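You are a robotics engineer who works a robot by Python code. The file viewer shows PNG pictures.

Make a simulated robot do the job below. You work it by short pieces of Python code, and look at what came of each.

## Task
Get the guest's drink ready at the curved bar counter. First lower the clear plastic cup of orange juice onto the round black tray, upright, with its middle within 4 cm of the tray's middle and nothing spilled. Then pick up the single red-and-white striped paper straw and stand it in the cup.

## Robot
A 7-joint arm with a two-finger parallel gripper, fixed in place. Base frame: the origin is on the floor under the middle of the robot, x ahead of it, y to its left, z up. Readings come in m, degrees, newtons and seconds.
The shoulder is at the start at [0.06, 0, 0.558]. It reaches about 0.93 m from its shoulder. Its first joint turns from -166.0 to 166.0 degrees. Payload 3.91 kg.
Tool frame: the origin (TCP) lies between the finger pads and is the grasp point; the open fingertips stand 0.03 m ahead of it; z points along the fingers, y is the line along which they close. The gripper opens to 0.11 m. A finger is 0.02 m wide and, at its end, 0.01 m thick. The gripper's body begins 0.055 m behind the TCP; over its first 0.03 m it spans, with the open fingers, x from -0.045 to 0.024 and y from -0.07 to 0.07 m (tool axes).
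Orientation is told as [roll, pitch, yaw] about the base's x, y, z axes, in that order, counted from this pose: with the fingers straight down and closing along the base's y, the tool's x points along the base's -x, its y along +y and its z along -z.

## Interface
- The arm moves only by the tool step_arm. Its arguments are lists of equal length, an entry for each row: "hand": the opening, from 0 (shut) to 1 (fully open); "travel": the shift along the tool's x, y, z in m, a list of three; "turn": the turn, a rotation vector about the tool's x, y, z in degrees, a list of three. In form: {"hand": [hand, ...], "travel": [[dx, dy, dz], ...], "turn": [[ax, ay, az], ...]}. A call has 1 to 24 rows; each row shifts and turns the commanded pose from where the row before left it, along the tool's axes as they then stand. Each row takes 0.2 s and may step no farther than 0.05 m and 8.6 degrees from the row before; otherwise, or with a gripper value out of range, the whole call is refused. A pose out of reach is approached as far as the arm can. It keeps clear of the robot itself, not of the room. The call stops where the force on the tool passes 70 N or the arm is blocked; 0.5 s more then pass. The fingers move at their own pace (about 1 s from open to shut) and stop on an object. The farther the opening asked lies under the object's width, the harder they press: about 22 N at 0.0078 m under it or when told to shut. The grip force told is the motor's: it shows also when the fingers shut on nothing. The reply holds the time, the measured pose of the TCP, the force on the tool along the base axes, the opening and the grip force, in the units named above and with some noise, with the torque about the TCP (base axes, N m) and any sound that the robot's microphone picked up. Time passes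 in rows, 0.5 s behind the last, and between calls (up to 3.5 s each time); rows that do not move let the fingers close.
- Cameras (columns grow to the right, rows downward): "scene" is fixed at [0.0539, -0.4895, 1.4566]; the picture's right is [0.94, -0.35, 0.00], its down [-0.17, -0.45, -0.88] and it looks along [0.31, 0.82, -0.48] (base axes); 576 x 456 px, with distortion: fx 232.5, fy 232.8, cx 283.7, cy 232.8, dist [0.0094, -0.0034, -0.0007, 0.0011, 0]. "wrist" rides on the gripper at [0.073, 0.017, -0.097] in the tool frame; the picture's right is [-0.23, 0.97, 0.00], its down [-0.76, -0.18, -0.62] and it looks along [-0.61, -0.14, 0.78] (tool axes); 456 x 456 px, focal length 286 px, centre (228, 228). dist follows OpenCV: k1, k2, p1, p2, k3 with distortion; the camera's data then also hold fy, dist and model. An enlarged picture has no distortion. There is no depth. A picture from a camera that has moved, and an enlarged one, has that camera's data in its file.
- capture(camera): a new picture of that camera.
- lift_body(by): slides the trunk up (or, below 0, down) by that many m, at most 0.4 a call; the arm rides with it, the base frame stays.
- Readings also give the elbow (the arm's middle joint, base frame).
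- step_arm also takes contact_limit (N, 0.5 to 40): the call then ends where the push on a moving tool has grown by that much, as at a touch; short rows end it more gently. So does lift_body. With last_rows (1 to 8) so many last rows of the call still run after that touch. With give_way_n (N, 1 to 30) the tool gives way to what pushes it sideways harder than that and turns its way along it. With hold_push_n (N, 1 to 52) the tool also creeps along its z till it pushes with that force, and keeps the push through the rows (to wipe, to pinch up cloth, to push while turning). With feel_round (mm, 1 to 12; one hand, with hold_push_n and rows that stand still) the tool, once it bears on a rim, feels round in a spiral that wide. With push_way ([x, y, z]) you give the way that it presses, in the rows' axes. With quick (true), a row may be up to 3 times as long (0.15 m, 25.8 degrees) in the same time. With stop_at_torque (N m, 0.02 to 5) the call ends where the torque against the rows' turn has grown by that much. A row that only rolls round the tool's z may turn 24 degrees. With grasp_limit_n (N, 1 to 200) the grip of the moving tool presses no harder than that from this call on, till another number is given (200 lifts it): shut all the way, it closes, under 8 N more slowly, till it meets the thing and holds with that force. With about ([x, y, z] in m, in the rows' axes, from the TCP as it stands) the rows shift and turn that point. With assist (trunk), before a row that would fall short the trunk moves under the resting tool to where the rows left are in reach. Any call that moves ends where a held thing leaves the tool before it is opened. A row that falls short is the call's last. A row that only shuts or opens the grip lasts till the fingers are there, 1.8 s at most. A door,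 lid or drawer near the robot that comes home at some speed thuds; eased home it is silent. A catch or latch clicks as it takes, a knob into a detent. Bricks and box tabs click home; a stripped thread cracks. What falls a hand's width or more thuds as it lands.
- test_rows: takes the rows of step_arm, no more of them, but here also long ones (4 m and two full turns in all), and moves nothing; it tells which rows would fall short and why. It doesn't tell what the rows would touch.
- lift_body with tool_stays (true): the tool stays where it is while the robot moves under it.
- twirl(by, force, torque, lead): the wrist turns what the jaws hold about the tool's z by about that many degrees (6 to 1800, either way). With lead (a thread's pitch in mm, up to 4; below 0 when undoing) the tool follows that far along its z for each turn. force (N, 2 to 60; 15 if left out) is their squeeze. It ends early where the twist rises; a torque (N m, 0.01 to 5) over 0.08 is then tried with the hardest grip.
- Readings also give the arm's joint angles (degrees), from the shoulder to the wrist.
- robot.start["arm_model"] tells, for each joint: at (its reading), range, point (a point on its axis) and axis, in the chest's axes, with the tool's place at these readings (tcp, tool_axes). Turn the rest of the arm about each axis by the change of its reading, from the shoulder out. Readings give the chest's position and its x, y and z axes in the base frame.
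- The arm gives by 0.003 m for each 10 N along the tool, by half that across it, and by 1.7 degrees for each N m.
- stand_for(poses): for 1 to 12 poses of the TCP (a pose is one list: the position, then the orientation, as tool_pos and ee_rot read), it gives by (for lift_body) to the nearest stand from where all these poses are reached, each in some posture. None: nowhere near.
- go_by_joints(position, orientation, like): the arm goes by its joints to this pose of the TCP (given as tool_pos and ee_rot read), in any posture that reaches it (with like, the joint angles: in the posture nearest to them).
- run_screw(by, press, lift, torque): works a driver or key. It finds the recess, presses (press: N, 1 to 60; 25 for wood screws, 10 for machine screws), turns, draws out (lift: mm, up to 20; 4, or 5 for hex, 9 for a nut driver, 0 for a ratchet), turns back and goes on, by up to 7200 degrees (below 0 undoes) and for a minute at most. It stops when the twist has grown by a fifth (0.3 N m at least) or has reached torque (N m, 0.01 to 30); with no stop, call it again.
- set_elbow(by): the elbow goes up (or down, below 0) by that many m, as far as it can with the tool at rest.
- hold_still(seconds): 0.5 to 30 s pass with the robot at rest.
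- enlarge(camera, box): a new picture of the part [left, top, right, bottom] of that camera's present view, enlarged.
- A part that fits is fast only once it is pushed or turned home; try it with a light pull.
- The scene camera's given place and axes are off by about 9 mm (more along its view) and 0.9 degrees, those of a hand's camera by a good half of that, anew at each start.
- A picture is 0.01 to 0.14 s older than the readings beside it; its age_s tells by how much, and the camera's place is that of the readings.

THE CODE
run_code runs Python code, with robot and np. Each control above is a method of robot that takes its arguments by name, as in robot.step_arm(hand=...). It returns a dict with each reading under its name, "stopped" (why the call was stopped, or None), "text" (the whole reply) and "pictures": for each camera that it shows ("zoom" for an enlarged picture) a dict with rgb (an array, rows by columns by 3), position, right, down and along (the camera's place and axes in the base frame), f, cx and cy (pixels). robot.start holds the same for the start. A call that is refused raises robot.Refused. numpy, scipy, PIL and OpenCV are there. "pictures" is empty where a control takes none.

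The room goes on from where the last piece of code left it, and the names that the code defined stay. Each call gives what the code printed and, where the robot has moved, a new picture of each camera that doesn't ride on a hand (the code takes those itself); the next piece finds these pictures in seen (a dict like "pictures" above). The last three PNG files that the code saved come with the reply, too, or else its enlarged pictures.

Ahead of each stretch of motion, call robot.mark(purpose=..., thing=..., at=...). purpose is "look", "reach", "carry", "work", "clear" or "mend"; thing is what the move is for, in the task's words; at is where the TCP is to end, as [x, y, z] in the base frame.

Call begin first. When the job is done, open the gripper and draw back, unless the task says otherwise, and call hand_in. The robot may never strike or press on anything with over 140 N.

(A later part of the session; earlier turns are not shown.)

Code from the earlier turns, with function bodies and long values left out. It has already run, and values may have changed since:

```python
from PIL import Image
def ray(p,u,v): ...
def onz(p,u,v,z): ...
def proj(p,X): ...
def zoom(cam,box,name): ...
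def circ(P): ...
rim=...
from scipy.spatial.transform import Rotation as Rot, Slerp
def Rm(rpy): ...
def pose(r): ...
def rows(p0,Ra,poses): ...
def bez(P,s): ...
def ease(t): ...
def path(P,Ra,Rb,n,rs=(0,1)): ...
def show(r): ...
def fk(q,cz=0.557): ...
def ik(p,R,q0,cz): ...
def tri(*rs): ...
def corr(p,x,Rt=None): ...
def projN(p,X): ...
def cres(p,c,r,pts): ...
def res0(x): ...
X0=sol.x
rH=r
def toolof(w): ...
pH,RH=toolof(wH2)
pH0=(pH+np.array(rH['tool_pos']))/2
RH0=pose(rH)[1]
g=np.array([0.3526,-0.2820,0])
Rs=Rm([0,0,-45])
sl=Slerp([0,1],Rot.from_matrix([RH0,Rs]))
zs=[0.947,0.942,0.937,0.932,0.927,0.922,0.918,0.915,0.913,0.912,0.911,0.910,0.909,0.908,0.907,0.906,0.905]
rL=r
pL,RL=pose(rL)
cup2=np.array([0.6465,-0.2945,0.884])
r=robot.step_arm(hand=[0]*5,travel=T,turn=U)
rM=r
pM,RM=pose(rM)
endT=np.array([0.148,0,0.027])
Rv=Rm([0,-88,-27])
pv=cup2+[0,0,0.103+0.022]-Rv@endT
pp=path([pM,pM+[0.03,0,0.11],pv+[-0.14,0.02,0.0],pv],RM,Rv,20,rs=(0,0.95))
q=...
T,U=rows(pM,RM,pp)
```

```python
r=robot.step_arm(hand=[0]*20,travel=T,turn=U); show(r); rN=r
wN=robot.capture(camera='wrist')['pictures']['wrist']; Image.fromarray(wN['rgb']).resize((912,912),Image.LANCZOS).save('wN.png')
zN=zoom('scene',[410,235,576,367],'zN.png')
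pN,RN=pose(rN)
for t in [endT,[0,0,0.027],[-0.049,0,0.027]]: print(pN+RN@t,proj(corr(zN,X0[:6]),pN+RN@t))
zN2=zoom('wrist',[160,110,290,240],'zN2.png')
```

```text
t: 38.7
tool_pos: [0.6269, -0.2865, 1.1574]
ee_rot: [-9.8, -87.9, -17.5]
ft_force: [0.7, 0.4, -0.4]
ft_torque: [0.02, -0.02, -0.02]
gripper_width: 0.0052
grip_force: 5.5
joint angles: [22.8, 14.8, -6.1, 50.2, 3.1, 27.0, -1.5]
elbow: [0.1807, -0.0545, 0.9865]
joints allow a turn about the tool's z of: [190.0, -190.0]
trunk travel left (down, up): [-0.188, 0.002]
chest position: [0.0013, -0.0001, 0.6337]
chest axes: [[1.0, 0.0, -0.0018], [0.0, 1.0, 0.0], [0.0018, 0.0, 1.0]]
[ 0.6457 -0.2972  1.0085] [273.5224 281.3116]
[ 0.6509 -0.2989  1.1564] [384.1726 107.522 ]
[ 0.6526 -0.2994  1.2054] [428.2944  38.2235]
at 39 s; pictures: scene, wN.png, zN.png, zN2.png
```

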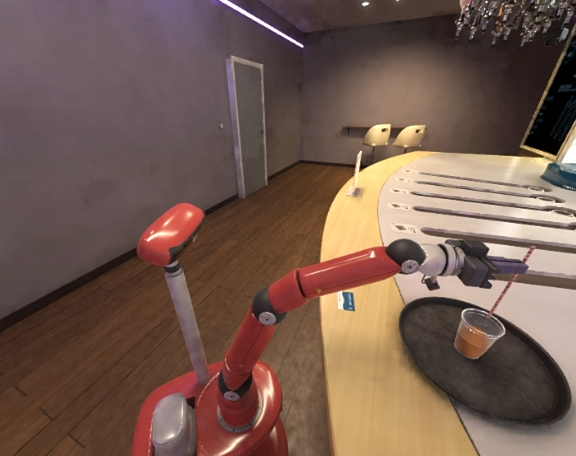

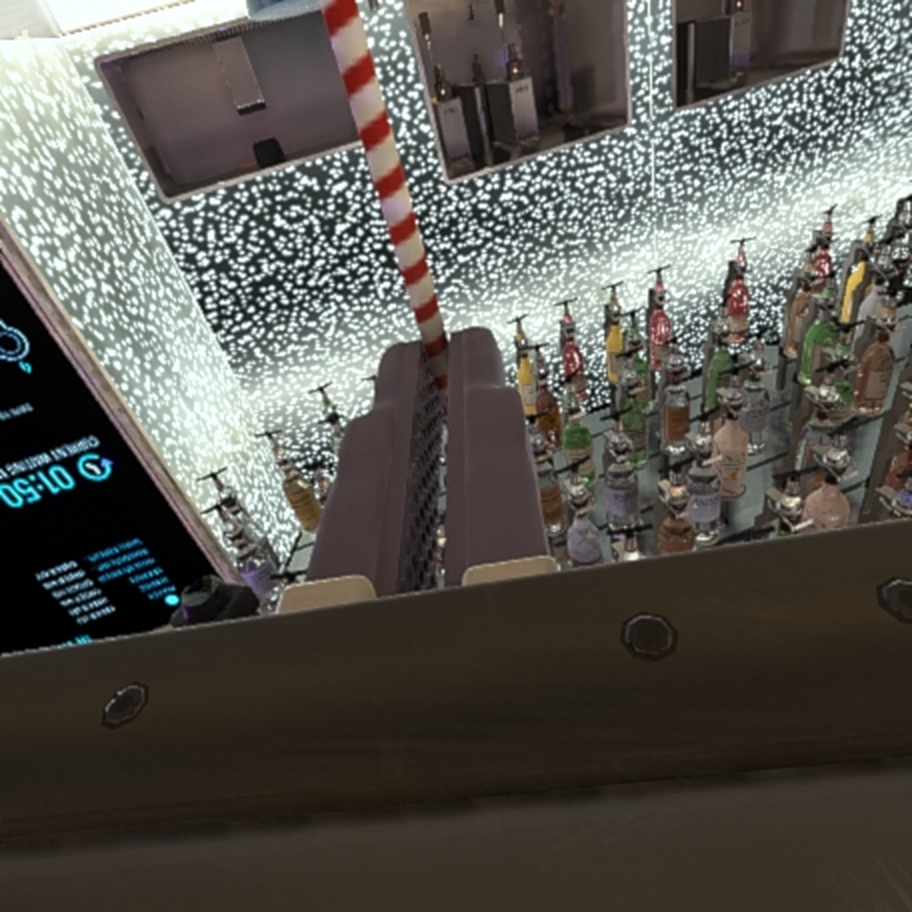

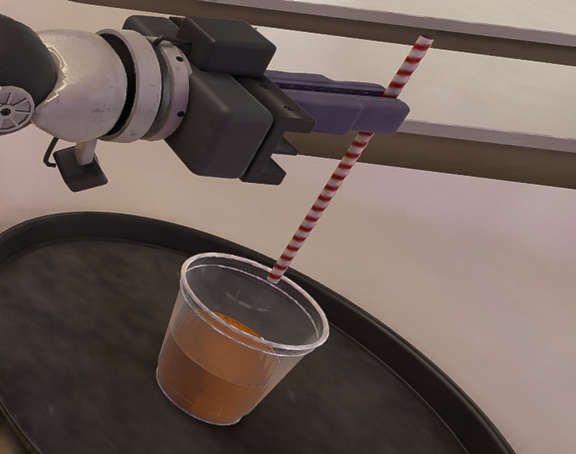

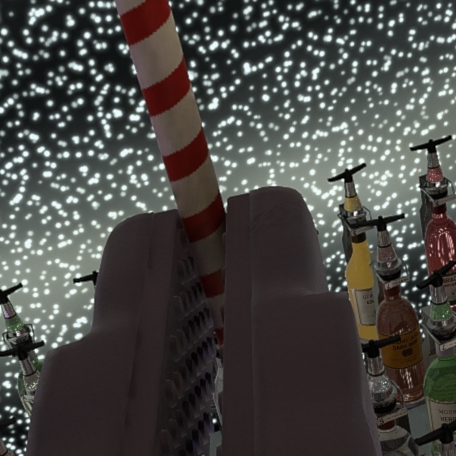

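```python
rad=np.array([np.cos(np.radians(-27)),np.sin(np.radians(-27)),0])
Rf=Rm([0,-75,-27]); e_now=pN+RN@endT; e_fin=cup2+0.004*rad+[0,0,0.011]
pe_=path([e_now,e_fin],RN,Rf,11,rs=(0.15,1))
pp=[(e_-Q_@endT,Q_) for e_,Q_ in pe_]
T,U=rows(pN,RN,pp)
robot.mark(purpose='carry',thing='red-and-white striped paper straw',at=(pp[-1][0]-[0,0,0.008]).tolist())
t=robot.test_rows(hand=[0]*11,travel=T,turn=U)['text']; print(t)
if 'every row' in t:
    r=robot.step_arm(hand=[0]*11,travel=T,turn=U); show(r)
    pO,RO=pose(r); print('end',pO+RO@endT)
    if r['stopped'] is None and np.linalg.norm(r['ft_force'])<2.2:
        pp=[(pO-[0,0,d],RO) for d in [0.002,0.004,0.0055,0.007,0.008,0.009,0.010,0.011]]
        T,U=rows(pO,RO,pp)
        r=robot.step_arm(hand=[0]*len(T),travel=T,turn=U,contact_limit=1.3); show(r)
    rP=r; pP,RP=pose(r); print('end',pP+RP@endT)
    zP=zoom('scene',[430,275,550,370],'zP.png'); print(proj(corr(zP,X0[:6]),pP+RP@endT))
    wP=robot.capture(camera='wrist')['pictures']['wrist']; Image.fromarray(wP['rgb']).resize((912,912),Image.LANCZOS).save('wP.png')
```

```text
every row is in reach
t: 41.4
tool_pos: [0.6637, -0.3021, 1.0438]
ee_rot: [0.2, -75.0, -27.1]
ft_force: [-0.5, 0.3, 0.5]
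ft_torque: [0.0, -0.02, 0.03]
gripper_width: 0.0052
grip_force: 5.2
joint angles: [23.0, 17.3, -5.6, 59.1, 3.9, 28.6, -2.1]
elbow: [0.196, -0.0631, 0.9772]
joints allow a turn about the tool's z of: [200.0, -200.0]
trunk travel left (down, up): [-0.188, 0.002]
chest position: [0.0015, -0.0002, 0.6337]
chest axes: [[1.0, 0.0, -0.0021], [0.0, 1.0, 0.0001], [0.0021, -0.0001, 1.0]]
end [ 0.6529 -0.2964  0.8939]
t: 43.4
tool_pos: [0.6622, -0.3015, 1.0364]
ee_rot: [0.3, -75.0, -27.1]
ft_force: [-0.5, 0.3, -0.1]
ft_torque: [0.01, 0.02, 0.01]
gripper_width: 0.0052
grip_force: 5.0
joint angles: [22.8, 16.7, -5.6, 61.1, 3.8, 27.2, -2.0]
elbow: [0.1897, -0.0609, 0.978]
joints allow a turn about the tool's z of: [200.0, -200.0]
trunk travel left (down, up): [-0.188, 0.002]
chest position: [0.0014, -0.0001, 0.6336]
chest axes: [[1.0, 0.0, -0.0019], [0.0, 1.0, 0.0001], [0.0019, -0.0001, 1.0]]
stopped in row 8: the force on the tool changed by as much as was asked; the commanded pose now lies on the row's line, as far along as the tool got
end [ 0.6514 -0.2958  0.8865]
[194.3864 351.1302]
at 43 s; pictures: scene, zP.png, wP.png
```

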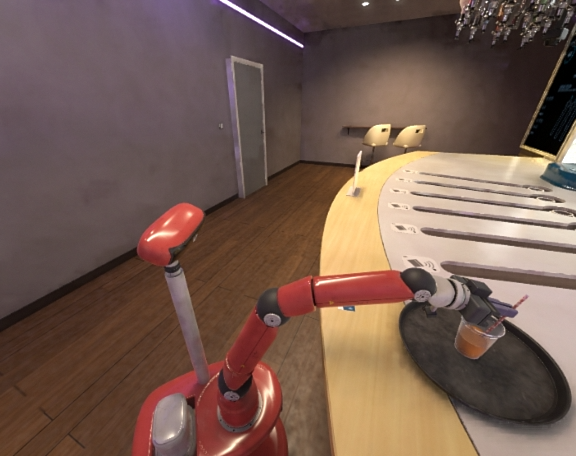

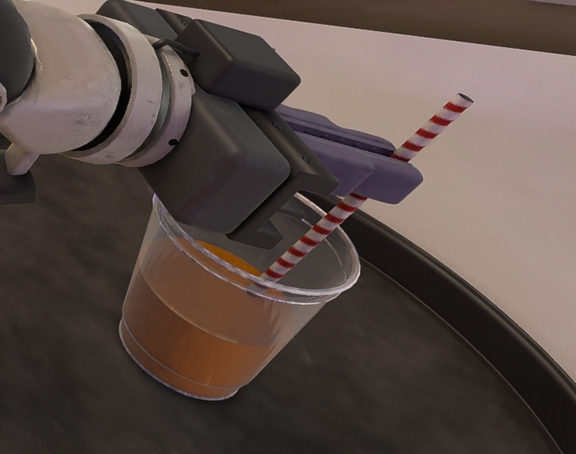

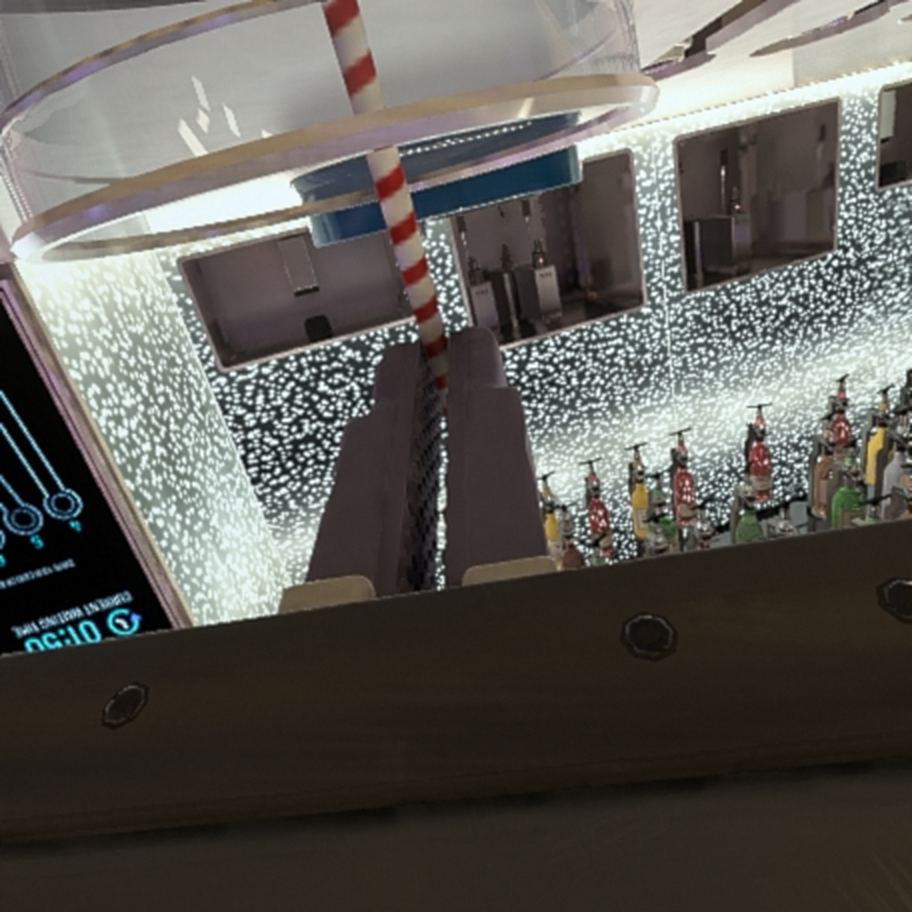

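```python
pz=pP-0.16*RP[:,2]+[0,0,0.01]
robot.mark(purpose='clear',thing='red-and-white striped paper straw',at=pz.tolist())
r=robot.step_arm(hand=[0.45],travel=[[0,0,0]],turn=[[0,0,0]]); show(r)
zQ0=zoom('scene',[430,275,550,370],'zQ0.png')
if r['gripper_width']>0.03:
    pQ,RQ=pose(r)
    pp=path([pQ,pQ-0.08*RQ[:,2],pz],RQ,RQ,10)
    T,U=rows(pQ,RQ,pp)
    r=robot.step_arm(hand=[0.6,0.8]+[1]*8,travel=T,turn=U); show(r); rR=r
    zQ=zoom('scene',[430,275,550,370],'zQ.png')
    zR=zoom('scene',[386,280,576,430],'zR.png')
```

```text
t: 44.1
tool_pos: [0.6621, -0.302, 1.0364]
ee_rot: [0.0, -74.9, -26.9]
ft_force: [0.0, -0.6, 0.4]
mean force: [-0.04, 0.03, -0.13]
ft_torque: [-0.03, 0.03, 0.03]
gripper_width: 0.0499
grip_force: 0.0
joint angles: [22.9, 16.8, -5.6, 60.8, 3.8, 27.5, -2.1]
elbow: [0.1899, -0.0605, 0.9786]
joints allow a turn about the tool's z of: [200.0, -200.0]
trunk travel left (down, up): [-0.188, 0.002]
chest position: [0.0015, -0.0002, 0.6337]
chest axes: [[1.0, 0.0, -0.002], [0.0, 1.0, 0.0001], [0.002, -0.0001, 1.0]]
t: 47.0
tool_pos: [0.5229, -0.2303, 1.0881]
ee_rot: [-0.1, -75.3, -26.9]
ft_force: [-0.3, -0.6, -0.1]
ft_torque: [0.06, -0.01, 0.01]
gripper_width: 0.1098
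grip_force: 0.2
joint angles: [19.9, -6.4, -5.6, 80.5, -3.0, 30.6, 2.4]
elbow: [0.0523, -0.0039, 1.01]
joints allow a turn about the tool's z of: [180.0, -180.0]
trunk travel left (down, up): [-0.188, 0.002]
chest position: [-0.0004, 0.0002, 0.6322]
chest axes: [[1.0, 0.0, -0.0008], [0.0, 1.0, -0.0005], [0.0008, 0.0005, 1.0]]
at 47 s; pictures: scene, zQ0.png, zQ.png, zR.png
```

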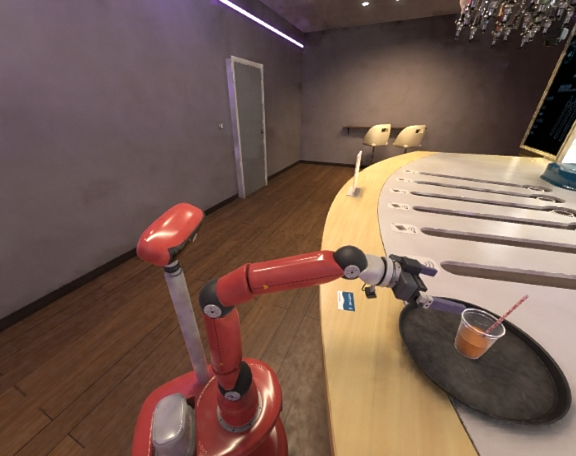

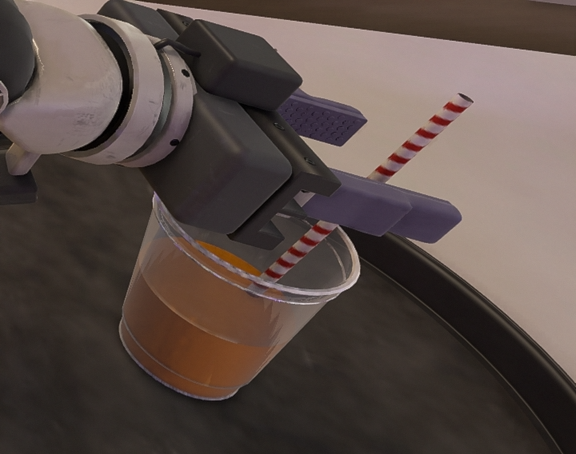

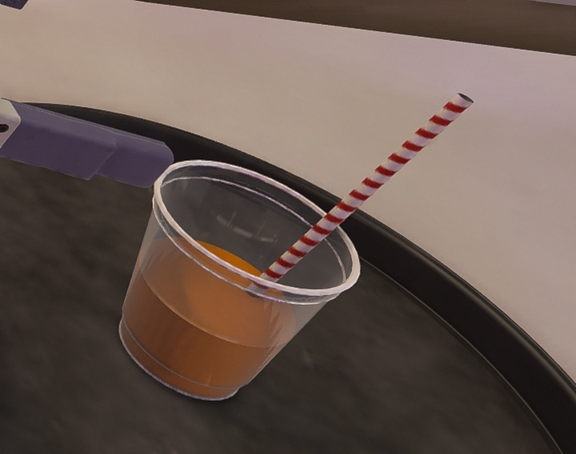

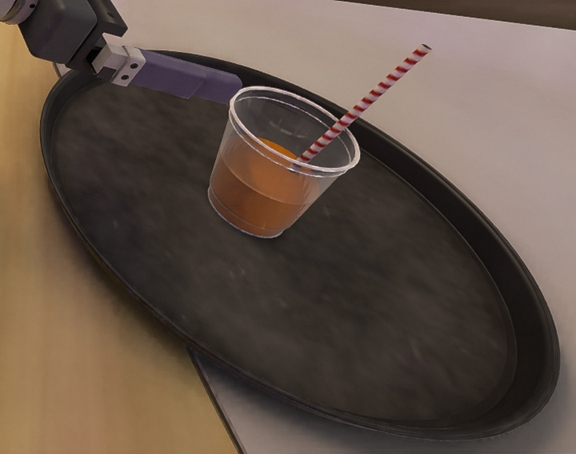

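```python
ZR=corr(zR,X0[:6]); ZQ=corr(zQ,X0[:6])
cb_=circ([onz(ZQ,*c,0.884) for c in [(119,326),(128,352),(155,379),(190,397),(215,401),(236,394)]])[0]
cr_=circ([onz(ZQ,*c,0.987) for c in [(154,186),(168,165),(200,160),(250,171),(300,196),(340,228),(360,265),(347,290),(310,297),(255,283),(205,255),(168,219)]])[0]
tc_=circ([onz(ZR,*c,0.903) for c in rim])[0]
print(cb_,cr_,tc_,np.linalg.norm(cb_-tc_))
pR,RR=pose(rR); print('tips',pR+RR@[0,-.06,.03],pR+RR@[0,.06,.03])
zS=zoom('scene',[300,220,480,362],'zS.png')
```

```text
[ 0.6448 -0.2927] [ 0.644  -0.2928] [ 0.6481 -0.2957] 0.004432640055271169
tips [ 0.5215 -0.2969  1.0805] [ 0.576  -0.19    1.0805]
at 47 s; pictures: zS.png
```

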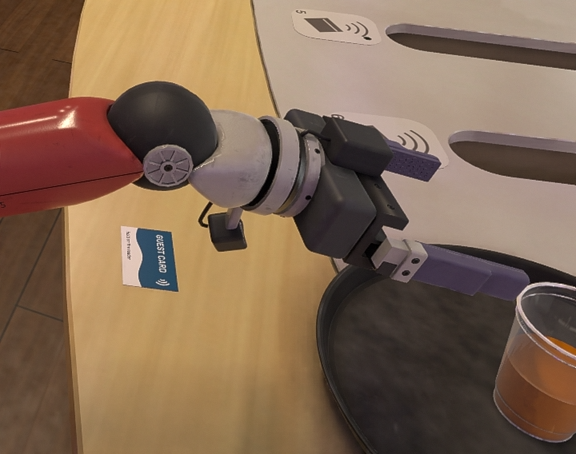

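Request:
hand_in()

```text
Handed in.
```

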